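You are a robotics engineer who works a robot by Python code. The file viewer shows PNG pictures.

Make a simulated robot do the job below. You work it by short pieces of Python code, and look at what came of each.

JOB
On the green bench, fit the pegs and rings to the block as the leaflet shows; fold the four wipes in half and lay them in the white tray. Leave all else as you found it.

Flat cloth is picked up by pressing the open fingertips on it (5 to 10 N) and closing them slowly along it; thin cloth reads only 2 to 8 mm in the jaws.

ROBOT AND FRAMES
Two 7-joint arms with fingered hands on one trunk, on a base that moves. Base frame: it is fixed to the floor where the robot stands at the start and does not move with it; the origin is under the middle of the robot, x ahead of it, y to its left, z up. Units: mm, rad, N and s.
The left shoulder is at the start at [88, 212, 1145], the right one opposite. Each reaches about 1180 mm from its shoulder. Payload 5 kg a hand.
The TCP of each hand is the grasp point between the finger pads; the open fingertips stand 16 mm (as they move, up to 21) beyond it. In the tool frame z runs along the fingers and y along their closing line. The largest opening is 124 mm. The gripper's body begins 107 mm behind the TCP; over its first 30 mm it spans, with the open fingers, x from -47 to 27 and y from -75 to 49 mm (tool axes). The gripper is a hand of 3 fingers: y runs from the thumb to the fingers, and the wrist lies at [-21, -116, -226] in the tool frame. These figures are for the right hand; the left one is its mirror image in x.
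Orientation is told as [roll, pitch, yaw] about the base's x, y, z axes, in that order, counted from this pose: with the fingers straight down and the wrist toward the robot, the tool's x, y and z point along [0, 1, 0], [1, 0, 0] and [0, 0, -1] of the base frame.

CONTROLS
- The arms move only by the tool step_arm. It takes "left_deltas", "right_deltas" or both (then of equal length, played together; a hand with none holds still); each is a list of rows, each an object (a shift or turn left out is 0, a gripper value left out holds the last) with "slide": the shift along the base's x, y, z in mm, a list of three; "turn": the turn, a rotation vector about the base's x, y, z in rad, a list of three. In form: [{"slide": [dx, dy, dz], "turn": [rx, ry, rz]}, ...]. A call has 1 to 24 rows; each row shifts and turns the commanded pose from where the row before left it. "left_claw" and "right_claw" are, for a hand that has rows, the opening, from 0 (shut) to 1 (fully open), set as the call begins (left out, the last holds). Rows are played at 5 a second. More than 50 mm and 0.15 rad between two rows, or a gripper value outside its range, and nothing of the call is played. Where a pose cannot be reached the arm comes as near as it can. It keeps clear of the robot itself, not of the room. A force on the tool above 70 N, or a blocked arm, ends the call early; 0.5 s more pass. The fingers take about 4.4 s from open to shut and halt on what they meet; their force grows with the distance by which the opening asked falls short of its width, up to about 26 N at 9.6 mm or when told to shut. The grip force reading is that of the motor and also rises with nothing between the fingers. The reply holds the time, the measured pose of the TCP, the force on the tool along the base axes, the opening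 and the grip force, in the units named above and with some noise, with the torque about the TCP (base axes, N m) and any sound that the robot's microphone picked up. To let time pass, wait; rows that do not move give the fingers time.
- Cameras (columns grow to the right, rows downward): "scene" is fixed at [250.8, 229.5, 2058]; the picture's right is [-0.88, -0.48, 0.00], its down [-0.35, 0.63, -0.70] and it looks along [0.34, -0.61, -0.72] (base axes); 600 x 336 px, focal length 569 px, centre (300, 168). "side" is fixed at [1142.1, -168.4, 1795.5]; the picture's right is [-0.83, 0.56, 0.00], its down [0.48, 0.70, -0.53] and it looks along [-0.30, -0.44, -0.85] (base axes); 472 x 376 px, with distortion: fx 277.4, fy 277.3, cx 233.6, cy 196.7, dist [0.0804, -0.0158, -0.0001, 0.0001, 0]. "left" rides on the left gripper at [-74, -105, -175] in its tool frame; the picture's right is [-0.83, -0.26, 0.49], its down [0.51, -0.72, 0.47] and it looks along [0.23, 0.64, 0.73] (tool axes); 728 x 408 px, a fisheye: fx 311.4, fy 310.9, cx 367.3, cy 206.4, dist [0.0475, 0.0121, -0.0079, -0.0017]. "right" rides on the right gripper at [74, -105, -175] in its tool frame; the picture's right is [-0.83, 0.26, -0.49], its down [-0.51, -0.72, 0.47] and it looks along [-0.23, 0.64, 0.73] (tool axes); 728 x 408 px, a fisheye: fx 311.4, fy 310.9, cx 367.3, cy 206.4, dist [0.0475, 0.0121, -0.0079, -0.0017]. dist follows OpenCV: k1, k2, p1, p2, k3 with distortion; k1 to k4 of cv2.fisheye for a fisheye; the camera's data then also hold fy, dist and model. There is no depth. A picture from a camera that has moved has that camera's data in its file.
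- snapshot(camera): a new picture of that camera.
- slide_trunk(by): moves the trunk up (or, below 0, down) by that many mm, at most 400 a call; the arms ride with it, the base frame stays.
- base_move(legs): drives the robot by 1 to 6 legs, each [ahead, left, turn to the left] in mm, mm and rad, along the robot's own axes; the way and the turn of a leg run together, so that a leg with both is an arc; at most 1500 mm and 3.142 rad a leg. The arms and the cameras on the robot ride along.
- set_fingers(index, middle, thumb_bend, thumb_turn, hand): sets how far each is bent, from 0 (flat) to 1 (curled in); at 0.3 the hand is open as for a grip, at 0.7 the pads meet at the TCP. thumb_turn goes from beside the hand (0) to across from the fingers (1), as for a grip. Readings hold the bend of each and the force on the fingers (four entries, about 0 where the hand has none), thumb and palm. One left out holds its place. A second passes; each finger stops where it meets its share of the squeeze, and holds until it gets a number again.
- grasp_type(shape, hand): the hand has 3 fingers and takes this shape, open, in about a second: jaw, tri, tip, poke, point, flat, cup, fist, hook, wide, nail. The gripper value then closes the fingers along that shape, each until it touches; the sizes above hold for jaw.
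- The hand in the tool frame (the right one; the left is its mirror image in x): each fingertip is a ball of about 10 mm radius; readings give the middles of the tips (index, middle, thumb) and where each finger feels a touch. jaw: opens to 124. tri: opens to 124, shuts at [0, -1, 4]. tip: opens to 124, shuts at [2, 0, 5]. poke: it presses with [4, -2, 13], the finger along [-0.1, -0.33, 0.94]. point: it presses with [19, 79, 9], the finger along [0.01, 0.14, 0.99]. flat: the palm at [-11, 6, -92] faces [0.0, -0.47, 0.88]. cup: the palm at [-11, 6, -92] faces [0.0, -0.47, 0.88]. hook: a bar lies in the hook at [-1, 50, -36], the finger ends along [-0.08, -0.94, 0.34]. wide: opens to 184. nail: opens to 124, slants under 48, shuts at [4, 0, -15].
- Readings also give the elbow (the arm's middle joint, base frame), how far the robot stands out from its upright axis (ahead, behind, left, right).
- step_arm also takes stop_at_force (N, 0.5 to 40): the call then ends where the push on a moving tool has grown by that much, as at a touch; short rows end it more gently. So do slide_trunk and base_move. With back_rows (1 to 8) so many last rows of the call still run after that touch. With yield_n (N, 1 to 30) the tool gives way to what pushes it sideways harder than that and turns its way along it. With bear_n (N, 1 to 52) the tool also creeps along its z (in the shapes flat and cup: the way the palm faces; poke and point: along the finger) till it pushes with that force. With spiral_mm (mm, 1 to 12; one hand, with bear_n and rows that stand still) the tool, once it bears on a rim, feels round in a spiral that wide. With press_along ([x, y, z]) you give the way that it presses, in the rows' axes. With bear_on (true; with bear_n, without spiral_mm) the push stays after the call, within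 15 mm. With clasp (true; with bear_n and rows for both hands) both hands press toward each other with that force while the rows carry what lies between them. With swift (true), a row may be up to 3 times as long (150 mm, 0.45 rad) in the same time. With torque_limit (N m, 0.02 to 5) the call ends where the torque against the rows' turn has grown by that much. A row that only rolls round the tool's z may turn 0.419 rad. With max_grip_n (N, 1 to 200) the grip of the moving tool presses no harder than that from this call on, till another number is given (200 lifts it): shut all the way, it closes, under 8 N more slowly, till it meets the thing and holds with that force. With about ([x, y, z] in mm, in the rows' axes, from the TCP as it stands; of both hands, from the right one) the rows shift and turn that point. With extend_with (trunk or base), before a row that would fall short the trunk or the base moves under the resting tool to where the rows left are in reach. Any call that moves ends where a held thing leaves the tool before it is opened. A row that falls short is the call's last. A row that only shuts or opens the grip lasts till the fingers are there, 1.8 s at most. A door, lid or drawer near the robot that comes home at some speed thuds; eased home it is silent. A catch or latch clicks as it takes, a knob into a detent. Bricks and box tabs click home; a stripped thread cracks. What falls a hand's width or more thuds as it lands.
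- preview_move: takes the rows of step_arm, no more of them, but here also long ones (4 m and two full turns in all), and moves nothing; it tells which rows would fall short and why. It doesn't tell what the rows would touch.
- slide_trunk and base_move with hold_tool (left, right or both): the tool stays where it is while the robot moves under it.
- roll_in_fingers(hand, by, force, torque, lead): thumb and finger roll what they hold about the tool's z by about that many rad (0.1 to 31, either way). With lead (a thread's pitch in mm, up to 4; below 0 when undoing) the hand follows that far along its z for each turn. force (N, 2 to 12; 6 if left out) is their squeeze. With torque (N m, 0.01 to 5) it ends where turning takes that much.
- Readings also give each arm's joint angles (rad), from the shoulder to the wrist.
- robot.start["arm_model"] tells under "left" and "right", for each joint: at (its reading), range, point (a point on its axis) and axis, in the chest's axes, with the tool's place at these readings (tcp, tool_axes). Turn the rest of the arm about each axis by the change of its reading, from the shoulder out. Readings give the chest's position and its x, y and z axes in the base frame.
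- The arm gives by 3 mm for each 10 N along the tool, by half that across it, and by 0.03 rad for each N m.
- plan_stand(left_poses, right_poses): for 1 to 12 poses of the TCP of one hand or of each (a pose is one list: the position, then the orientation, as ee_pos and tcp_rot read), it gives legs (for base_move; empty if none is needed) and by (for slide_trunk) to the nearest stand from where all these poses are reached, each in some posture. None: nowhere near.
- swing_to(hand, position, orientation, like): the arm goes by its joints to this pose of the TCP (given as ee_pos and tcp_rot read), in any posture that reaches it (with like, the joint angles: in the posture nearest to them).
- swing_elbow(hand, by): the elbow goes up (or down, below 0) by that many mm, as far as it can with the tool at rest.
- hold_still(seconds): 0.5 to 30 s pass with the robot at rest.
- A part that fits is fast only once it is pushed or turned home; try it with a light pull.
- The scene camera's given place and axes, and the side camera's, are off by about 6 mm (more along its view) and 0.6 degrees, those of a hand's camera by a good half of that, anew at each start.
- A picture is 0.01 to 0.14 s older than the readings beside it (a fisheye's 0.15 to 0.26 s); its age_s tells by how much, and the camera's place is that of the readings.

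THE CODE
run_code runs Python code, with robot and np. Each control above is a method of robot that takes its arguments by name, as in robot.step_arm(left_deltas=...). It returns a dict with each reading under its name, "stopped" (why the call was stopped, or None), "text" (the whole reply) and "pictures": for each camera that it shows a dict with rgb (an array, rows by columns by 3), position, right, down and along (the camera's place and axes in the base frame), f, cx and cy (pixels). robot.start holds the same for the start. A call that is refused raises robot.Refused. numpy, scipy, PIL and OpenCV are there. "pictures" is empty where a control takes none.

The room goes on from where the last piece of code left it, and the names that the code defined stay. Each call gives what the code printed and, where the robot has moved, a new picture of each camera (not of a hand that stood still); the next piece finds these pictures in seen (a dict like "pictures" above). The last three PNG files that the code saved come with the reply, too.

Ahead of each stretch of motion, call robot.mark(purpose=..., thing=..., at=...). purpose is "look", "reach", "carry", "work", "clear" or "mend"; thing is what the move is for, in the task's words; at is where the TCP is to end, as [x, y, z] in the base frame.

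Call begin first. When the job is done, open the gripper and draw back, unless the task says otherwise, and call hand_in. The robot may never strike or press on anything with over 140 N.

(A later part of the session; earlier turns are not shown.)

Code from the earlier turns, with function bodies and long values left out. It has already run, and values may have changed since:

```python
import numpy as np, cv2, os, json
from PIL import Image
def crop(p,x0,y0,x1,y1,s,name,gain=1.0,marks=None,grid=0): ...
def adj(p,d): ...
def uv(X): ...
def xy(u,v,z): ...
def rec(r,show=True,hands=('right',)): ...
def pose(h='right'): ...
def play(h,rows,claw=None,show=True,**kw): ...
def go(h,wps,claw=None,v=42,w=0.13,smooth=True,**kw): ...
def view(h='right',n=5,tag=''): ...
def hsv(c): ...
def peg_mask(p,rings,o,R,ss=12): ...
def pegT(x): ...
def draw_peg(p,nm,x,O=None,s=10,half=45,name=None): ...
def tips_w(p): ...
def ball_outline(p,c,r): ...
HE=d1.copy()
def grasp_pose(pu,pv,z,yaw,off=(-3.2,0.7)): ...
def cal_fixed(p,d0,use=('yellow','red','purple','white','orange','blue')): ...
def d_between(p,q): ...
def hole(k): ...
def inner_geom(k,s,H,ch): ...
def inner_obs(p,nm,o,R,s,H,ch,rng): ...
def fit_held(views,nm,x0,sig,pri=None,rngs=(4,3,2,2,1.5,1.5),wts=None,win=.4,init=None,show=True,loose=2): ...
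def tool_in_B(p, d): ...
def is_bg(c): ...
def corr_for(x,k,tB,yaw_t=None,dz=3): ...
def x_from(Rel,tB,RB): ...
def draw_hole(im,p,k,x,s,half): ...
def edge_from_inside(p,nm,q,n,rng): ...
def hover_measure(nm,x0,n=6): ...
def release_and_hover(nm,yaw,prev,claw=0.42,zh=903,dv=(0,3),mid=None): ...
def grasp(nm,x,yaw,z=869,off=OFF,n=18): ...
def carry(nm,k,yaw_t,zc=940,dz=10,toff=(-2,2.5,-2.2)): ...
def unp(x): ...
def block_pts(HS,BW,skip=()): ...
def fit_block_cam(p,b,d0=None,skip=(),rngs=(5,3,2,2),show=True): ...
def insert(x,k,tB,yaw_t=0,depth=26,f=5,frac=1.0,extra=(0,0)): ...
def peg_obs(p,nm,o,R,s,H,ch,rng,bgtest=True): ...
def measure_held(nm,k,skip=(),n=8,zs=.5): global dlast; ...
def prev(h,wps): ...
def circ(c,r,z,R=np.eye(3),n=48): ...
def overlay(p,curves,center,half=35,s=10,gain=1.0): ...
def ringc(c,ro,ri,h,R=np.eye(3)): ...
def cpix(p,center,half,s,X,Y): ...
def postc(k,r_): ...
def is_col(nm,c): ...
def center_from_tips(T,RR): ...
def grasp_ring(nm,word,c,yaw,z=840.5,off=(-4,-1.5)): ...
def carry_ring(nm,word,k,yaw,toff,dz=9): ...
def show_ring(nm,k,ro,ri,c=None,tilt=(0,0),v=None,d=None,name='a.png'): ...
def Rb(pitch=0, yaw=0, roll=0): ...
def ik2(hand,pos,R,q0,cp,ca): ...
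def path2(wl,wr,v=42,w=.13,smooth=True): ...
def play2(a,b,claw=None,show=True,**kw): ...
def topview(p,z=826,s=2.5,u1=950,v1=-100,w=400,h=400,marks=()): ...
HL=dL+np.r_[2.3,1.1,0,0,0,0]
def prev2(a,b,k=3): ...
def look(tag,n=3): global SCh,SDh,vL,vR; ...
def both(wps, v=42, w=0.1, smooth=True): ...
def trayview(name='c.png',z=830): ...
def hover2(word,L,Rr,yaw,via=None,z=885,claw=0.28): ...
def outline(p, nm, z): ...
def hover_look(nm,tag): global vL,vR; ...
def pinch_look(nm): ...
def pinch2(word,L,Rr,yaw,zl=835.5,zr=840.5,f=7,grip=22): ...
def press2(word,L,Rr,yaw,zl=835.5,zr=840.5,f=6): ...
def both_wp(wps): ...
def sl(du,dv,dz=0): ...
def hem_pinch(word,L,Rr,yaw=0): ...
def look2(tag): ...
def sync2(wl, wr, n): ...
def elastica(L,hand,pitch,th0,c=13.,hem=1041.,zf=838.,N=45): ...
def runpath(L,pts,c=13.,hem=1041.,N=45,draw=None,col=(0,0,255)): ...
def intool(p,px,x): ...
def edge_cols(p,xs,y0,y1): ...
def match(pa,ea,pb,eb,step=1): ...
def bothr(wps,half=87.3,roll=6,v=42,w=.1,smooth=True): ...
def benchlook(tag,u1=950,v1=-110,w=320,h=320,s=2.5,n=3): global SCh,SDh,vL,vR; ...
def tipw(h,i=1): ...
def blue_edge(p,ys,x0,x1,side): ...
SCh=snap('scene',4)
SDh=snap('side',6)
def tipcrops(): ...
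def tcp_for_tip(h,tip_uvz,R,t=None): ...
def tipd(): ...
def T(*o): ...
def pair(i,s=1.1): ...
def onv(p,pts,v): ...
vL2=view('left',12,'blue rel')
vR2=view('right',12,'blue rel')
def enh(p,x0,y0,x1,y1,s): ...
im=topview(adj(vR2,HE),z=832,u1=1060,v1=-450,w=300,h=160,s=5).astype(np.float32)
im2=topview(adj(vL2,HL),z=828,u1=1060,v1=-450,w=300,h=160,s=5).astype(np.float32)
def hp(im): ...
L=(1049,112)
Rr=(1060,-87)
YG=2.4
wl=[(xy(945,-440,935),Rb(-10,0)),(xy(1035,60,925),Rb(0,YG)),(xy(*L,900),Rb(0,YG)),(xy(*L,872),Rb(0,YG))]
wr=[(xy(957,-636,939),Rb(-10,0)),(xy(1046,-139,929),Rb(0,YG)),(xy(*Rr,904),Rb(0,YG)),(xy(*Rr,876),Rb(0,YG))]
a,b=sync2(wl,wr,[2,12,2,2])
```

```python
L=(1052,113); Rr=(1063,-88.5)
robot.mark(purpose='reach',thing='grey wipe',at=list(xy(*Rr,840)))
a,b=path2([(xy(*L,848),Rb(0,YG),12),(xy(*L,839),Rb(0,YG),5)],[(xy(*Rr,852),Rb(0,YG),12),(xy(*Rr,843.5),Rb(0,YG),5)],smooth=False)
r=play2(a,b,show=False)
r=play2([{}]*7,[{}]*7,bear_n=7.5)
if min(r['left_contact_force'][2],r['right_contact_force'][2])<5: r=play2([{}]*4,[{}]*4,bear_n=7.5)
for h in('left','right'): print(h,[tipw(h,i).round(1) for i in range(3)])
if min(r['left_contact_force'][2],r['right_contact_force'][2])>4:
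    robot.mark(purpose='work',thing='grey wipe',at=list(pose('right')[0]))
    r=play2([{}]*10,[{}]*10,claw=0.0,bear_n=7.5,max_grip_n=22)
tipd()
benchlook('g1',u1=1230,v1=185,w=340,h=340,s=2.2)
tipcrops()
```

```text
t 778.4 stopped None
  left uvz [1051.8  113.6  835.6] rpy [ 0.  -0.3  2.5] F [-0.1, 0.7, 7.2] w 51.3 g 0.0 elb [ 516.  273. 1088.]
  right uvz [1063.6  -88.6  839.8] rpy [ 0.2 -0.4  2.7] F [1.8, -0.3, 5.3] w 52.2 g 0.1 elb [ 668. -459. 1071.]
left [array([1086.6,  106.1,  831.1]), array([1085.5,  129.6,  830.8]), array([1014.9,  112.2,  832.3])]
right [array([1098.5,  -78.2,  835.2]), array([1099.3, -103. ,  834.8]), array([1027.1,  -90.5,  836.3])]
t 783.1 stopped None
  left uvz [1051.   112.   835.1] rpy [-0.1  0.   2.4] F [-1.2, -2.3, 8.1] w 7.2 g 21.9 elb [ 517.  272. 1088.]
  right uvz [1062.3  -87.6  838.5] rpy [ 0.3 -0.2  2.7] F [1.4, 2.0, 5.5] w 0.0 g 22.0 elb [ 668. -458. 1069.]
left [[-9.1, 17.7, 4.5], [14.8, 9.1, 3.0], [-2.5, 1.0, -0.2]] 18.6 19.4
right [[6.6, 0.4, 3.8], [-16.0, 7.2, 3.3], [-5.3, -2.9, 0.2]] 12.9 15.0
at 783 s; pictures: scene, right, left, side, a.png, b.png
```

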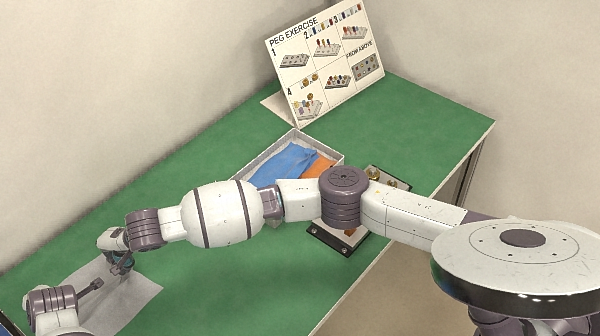

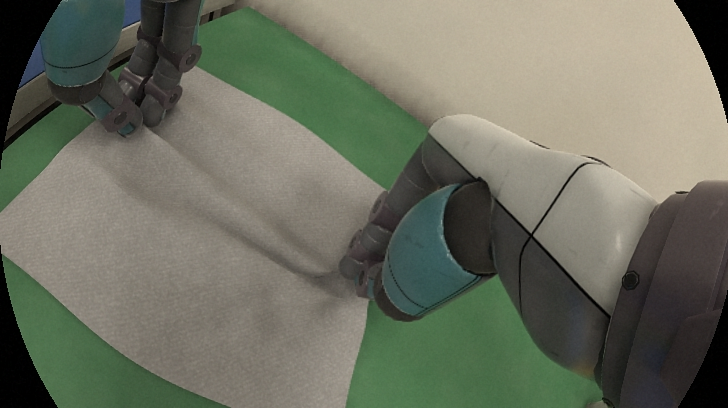

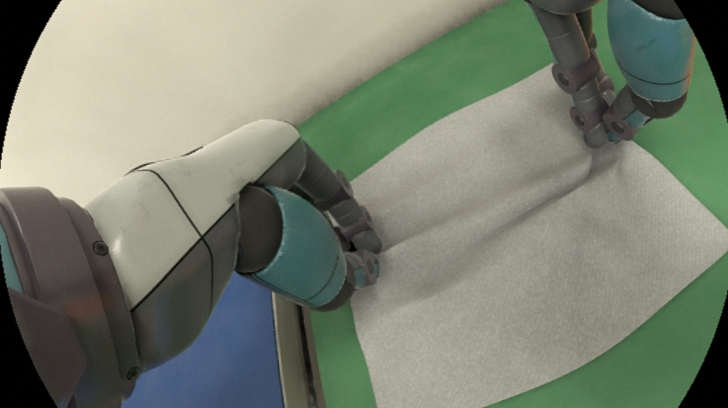

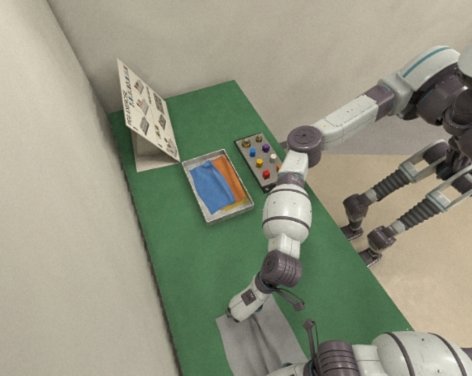

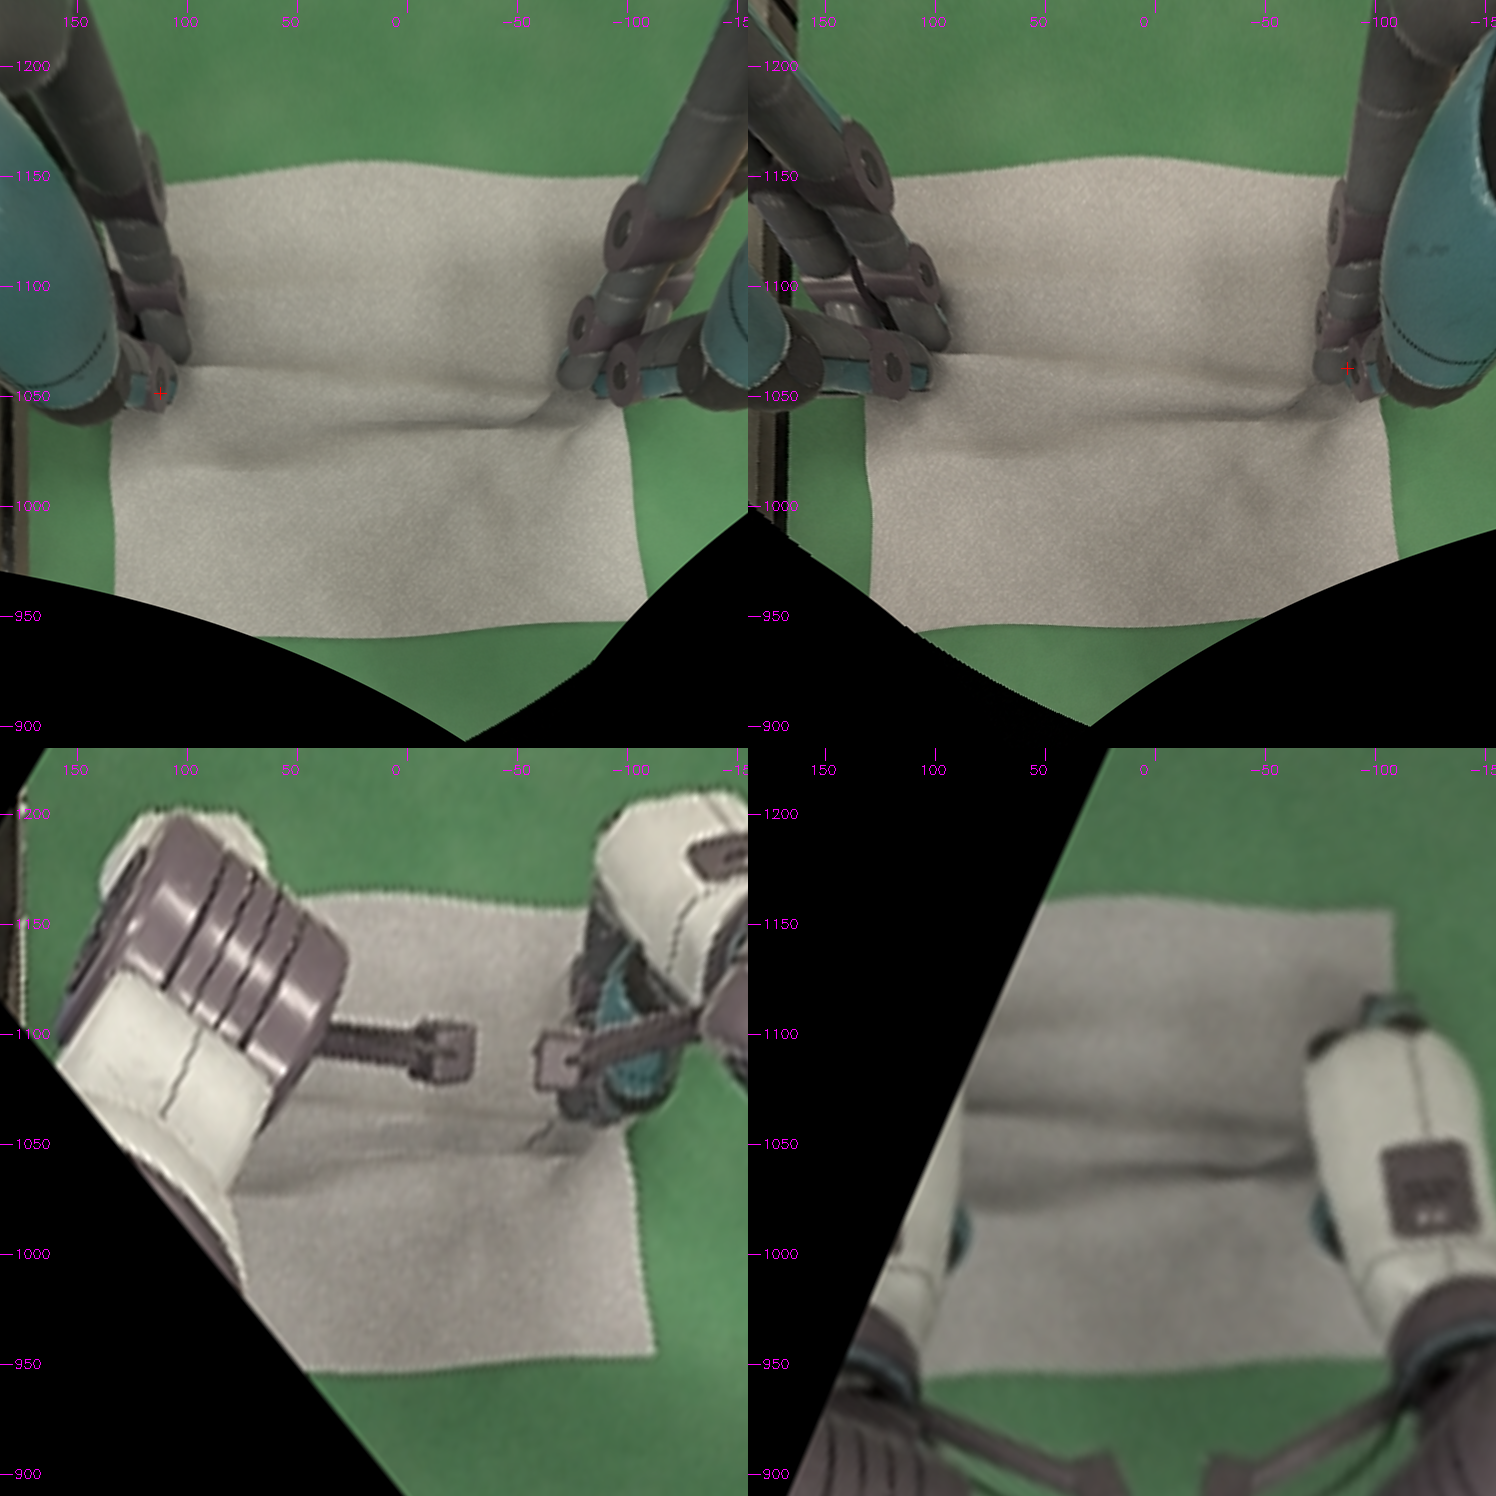

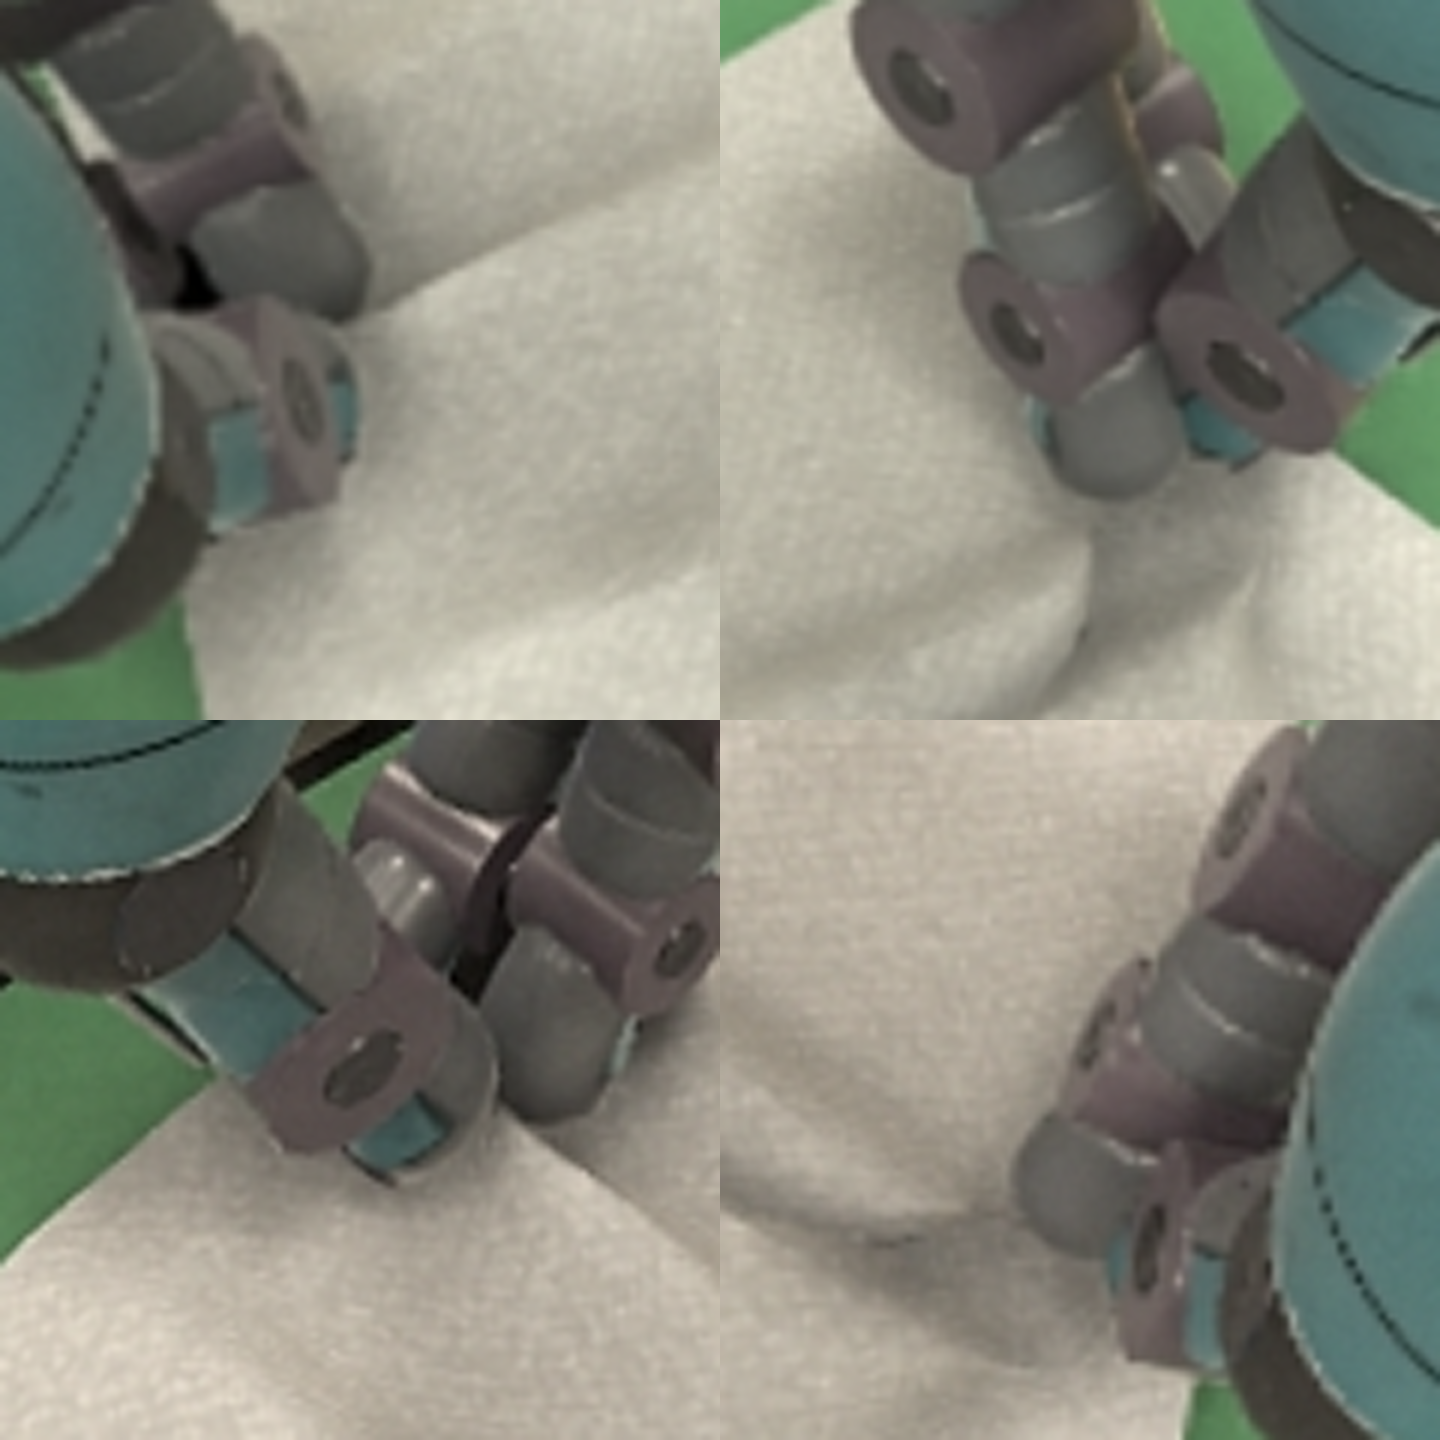

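```python
robot.mark(purpose='mend',thing='grey wipe',at=list(xy(1052,-83,856)))
r=rec(robot.step_arm(left_deltas=[dict(slide=[0,0,z]) for z in (2,2,1)],right_deltas=[dict(slide=[0,0,z]) for z in (4,6,6)],left_claw=0.0),show=False)
print(r['stopped'])
dr=np.array([1053,-83,858])-uv(pose('right')[0])
zz=[0,3,5,6,6,5,3]
r=rec(robot.step_arm(left_deltas=[dict(slide=sl(0,-0.3,z)) for z in zz],right_deltas=[dict(slide=sl(*(dr/7)))]*7,left_claw=0.0,right_claw=0.33),hands=('left','right'))
tipd()
for h in('right',): print(h,[tipw(h,i).round(1) for i in range(3)])
benchlook('g2',u1=1230,v1=185,w=340,h=340,s=2.2)
tipcrops()
```

```text
stopped in row 3 (right hand): the held thing left the tool; the commanded pose is now the measured one
t 786.1 stopped None
  left uvz [1051.6  110.9  865.2] rpy [0.  0.3 2.5] F [0.1, -0.3, 1.5] w 7.2 g 21.5 elb [ 518.  273. 1098.]
  right uvz [1052.8  -83.6  858.4] rpy [ 0.2 -0.1  2.7] F [0.7, 0.2, -0.3] w 40.8 g 0.0 elb [ 668. -463. 1077.]
left [[-8.3, 18.2, 3.9], [14.8, 9.1, 3.0], [-2.5, 1.0, -0.2]] 18.6 19.4
right [[9.0, 29.9, 5.0], [-16.3, 30.4, 4.8], [0.1, -31.2, 3.1]] 61.8 63.8
right [array([1082.2,  -73.1,  853.5]), array([1083.9,  -98.4,  853.6]), array([1021.6,  -84.9,  855.2])]
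at 786 s; pictures: scene, right, left, side, a.png, b.png
```

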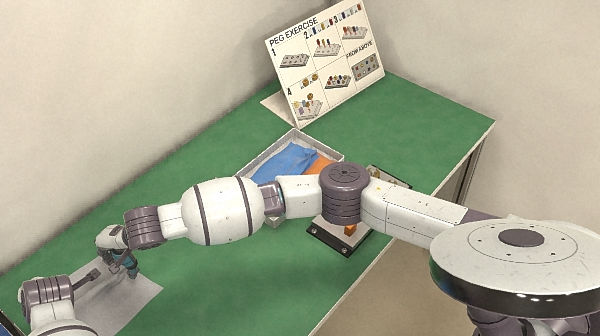

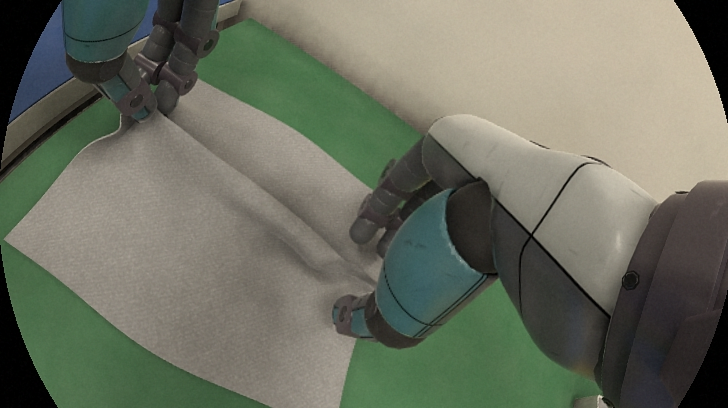

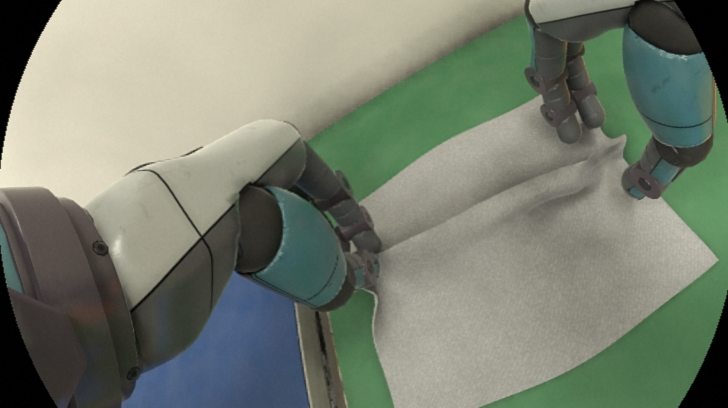

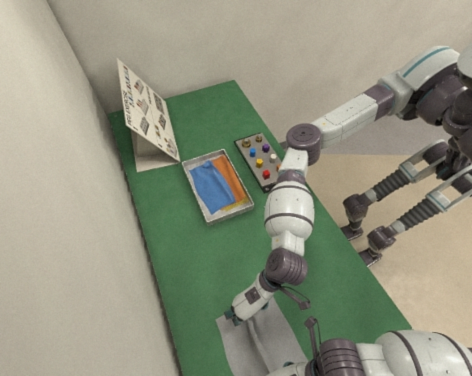

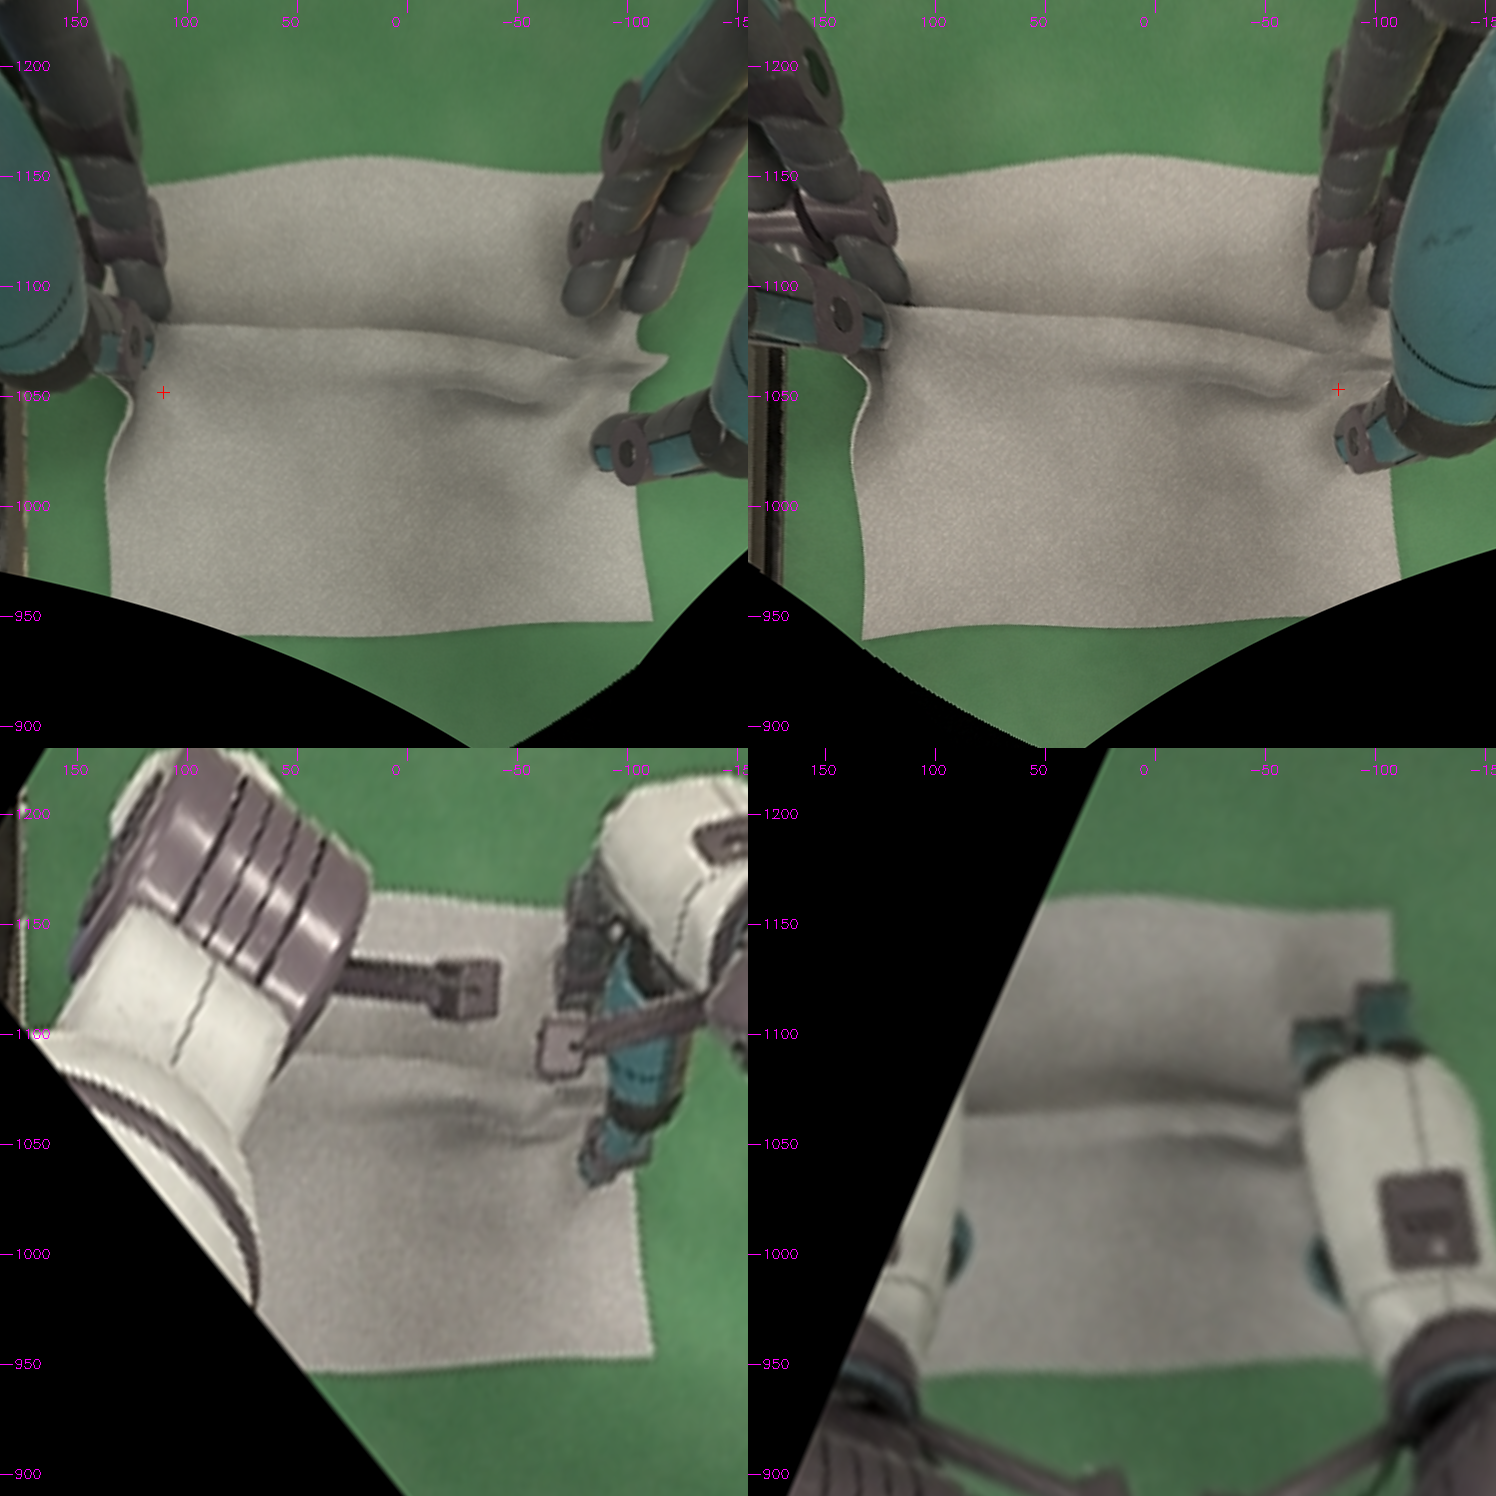

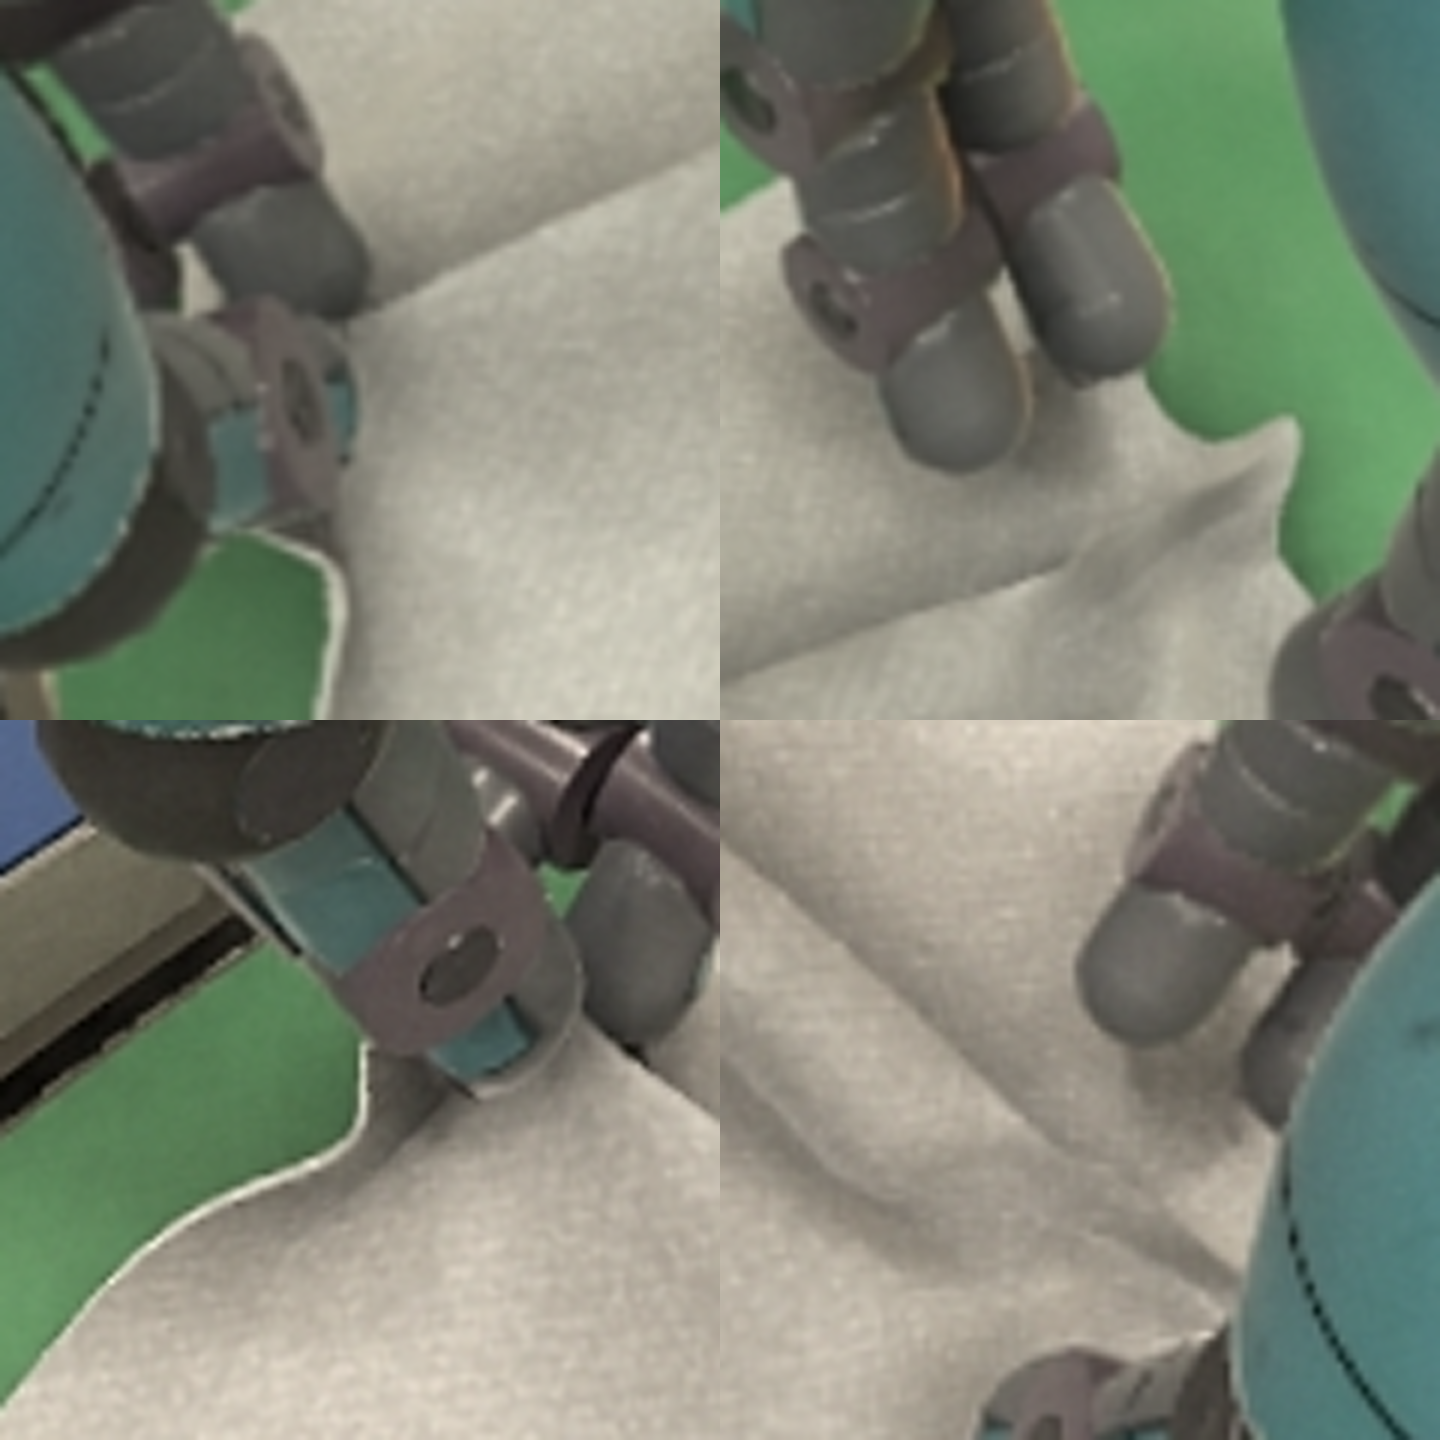

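```python
Rr=(1058,-85)
robot.mark(purpose='work',thing='grey wipe',at=list(xy(*Rr,840)))
r=go('right',[(xy(*Rr,849),Rb(0,YG),6),(xy(*Rr,842),Rb(0,YG),4)],smooth=False,show=False)
r=play('right',[{}]*6,bear_n=7)
print([tipw('right',i).round(1) for i in range(3)])
if r['right_contact_force'][2]>3.5:
    r=play('right',[{}]*10,claw=0.0,bear_n=7,max_grip_n=22)
tipd()
benchlook('g3',u1=1230,v1=185,w=340,h=340,s=2.2)
tipcrops()
```

```text
t 789.1 stopped None
  right uvz [1058.5  -84.6  840. ] rpy [0.3 0.  2.6] F [0.8, -0.1, 7.6] w 39.6 g 0.1 elb [ 670. -459. 1082.]
[array([1088. ,  -74.2,  835. ]), array([1089. ,  -98.3,  834.8]), array([1027.2,  -85.2,  836.3])]
t 793.2 stopped None
  right uvz [1057.1  -83.8  839.8] rpy [0.1 0.1 2.4] F [-1.8, 2.0, 6.6] w 0.0 g 21.9 elb [ 670. -458. 1082.]
left [[-8.3, 18.2, 3.9], [14.8, 9.1, 3.0], [-2.5, 1.0, -0.2]] 18.6 19.4
right [[8.2, 6.6, 4.5], [-17.2, 5.1, 4.9], [1.2, -13.0, 2.7]] 20.9 25.9
at 793 s; pictures: scene, right, side, a.png, b.png
```

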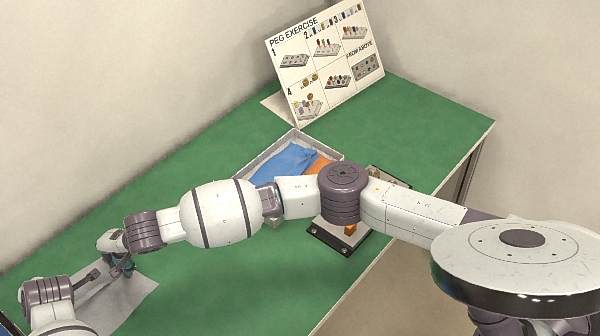

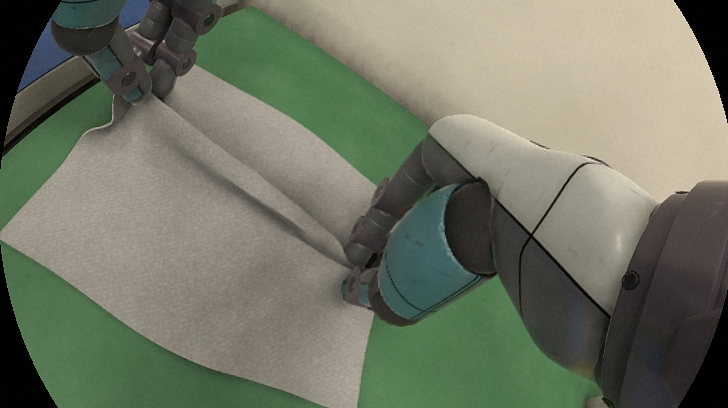

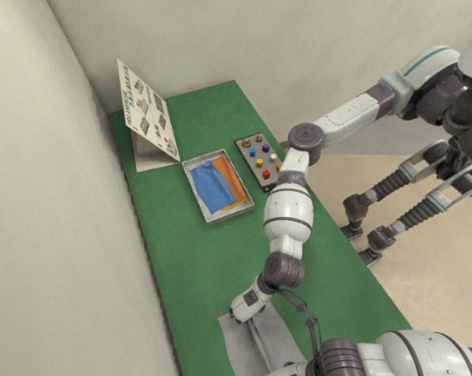

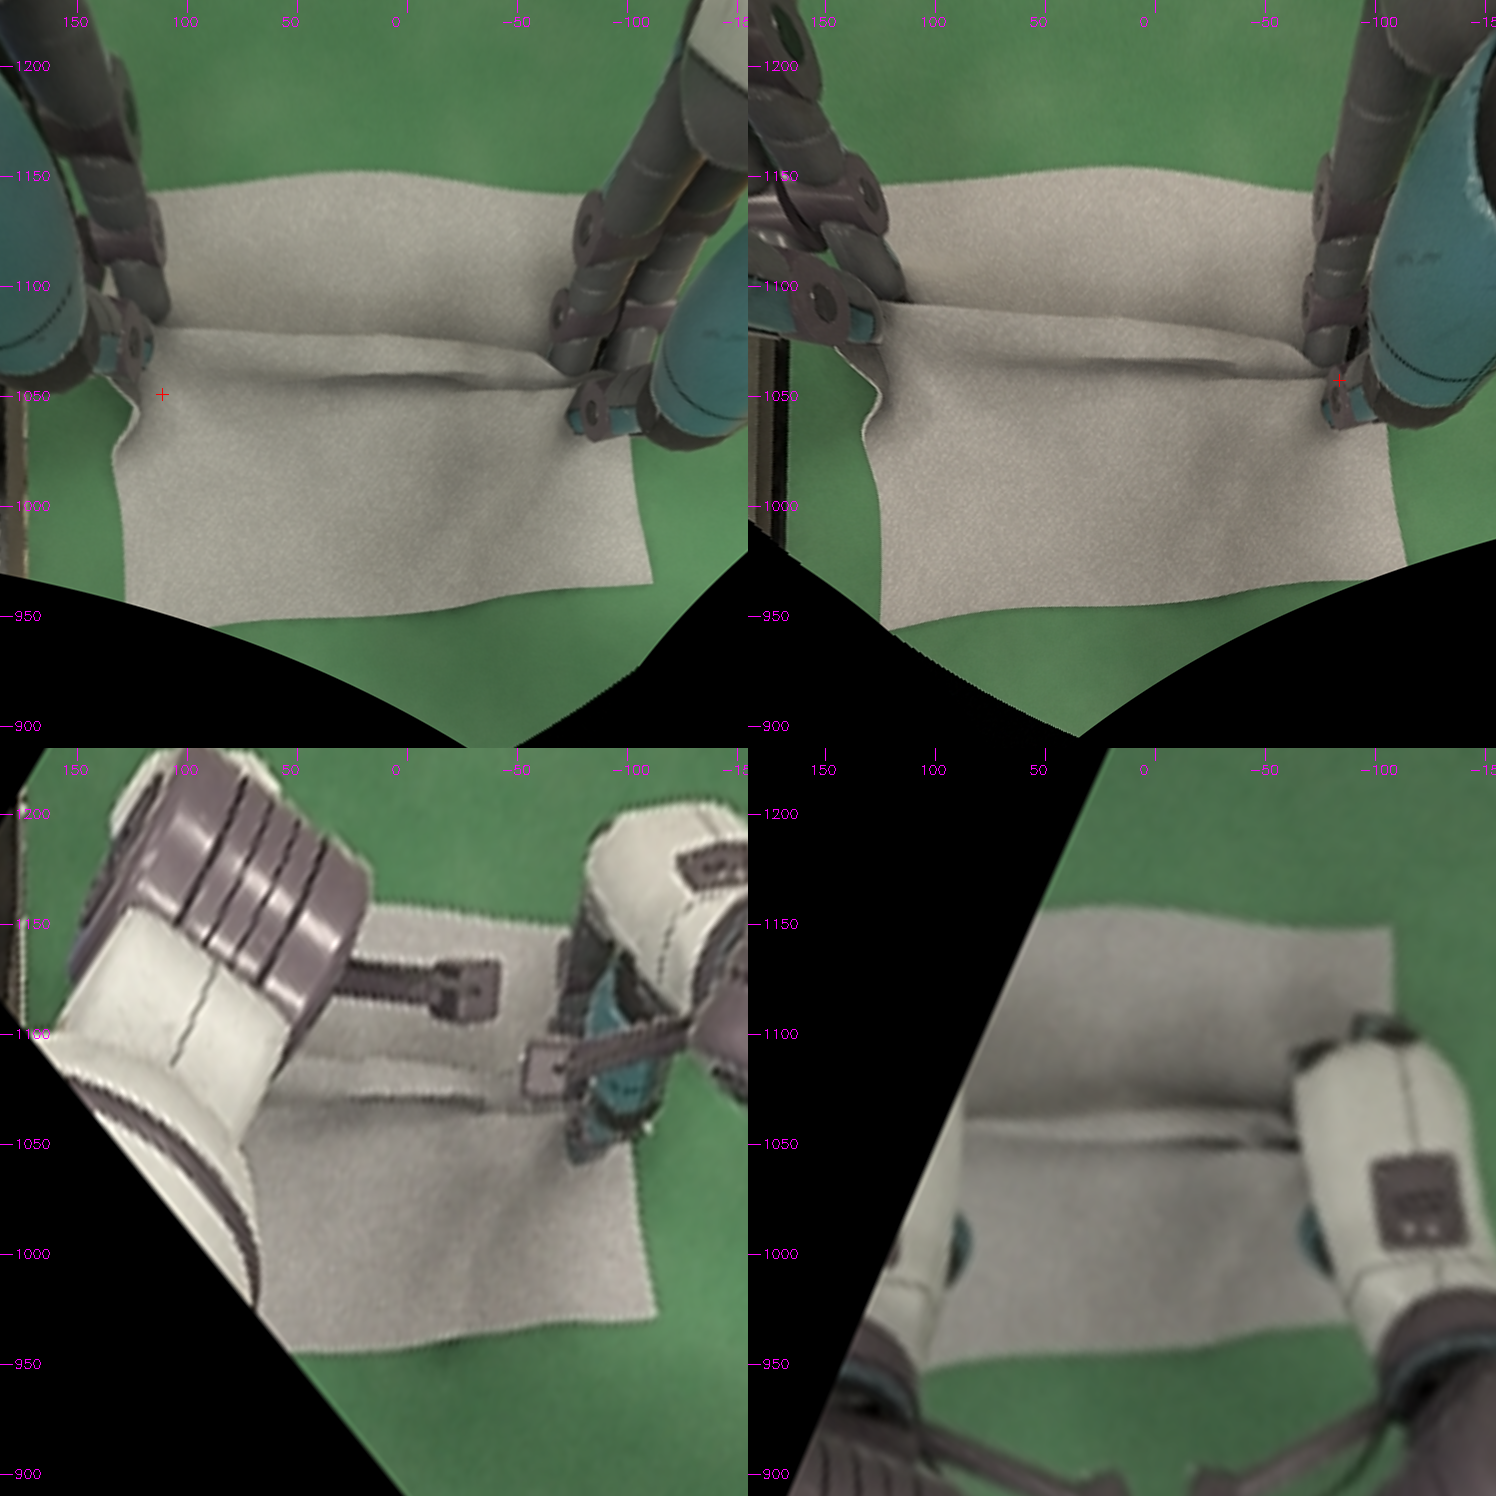

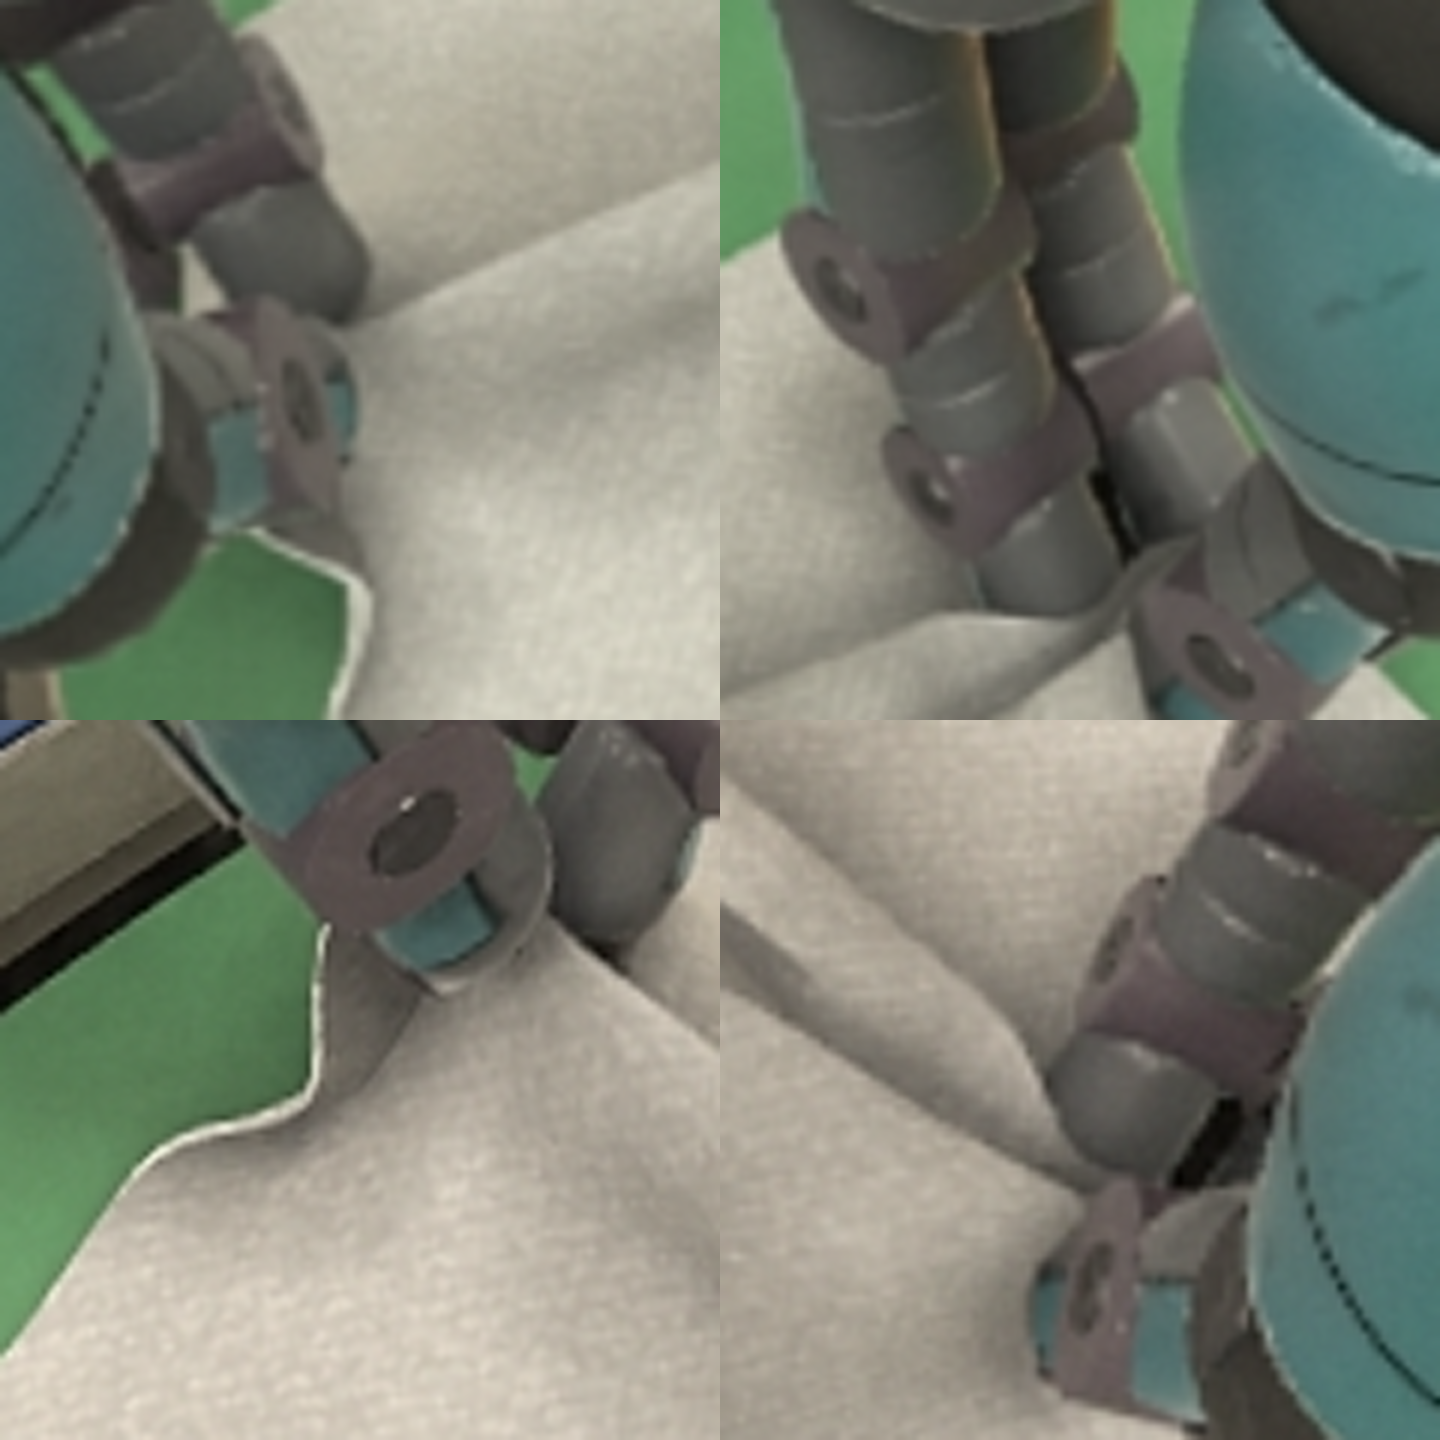

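```python
robot.mark(purpose='carry',thing='grey wipe',at=list(xy(1147,-686,1012)))
zz=[2,2,1,3,7,10]
r=play2([dict(slide=[0,0,z]) for z in (0,0,0,0,0,2)],[dict(slide=[0,0,z]) for z in zz],claw=0.0)
tipd()
pl,pr=uv(pose('left')[0]),uv(pose('right')[0]); print(pl,pr)
ok=not r['stopped']
if ok:
    wl=[(xy(1051,111,905),Rb(0,YG),25),(xy(1052,104,985),Rb(0,YG),30),(xy(1062,40,1012),Rb(-2,1.5),38),(xy(1128,-420,1012),Rb(-12),38),(xy(1137,-491,1008),Rb(-12),30)]
    wr=[(xy(1058,-84,907),Rb(0,YG),25),(xy(1061,-91,989),Rb(0,YG),30),(xy(1072,-155,1016),Rb(-2,1.5),38),(xy(1138,-615,1016),Rb(-12),38),(xy(1147,-686,1012),Rb(-12),30)]
    a,b=sync2(wl,wr,[3,3,2,11,3]); prev2(a,b); print(max(np.linalg.norm(x['slide']) for x in a+b))
```

```text
t 794.9 stopped None
  left uvz [1051.4  111.2  866.7] rpy [0.  0.3 2.5] F [0.4, -0.5, 1.1] w 7.2 g 22.2 elb [ 517.  273. 1098.]
  right uvz [1057.9  -85.1  860.1] rpy [0.  0.  2.4] F [0.1, 0.3, 0.2] w 0.0 g 22.1 elb [ 671. -460. 1091.]
left [[-8.3, 18.2, 3.9], [14.8, 9.1, 3.0], [-2.5, 1.0, -0.2]] 18.6 19.4
right [[9.6, 6.4, 3.2], [-17.2, 5.1, 4.9], [0.1, -12.3, 2.9]] 21.0 24.6
[1051.407  111.16   866.7  ] [1057.876  -85.111  860.1  ]
24 every row is in reach
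left fingertips at the last pose, as now bent (base frame): [[1039.0, -710.0, 1008.0], [1034.0, -686.0, 1007.0], [1023.0, -701.0, 1008.0]]
right fingertips at the last pose, as now bent (base frame): [[1005.0, -884.0, 1010.0], [998.0, -909.0, 1009.0], [985.0, -890.0, 1007.0]]
42.246423879170145
at 795 s; pictures: scene, right, side
```

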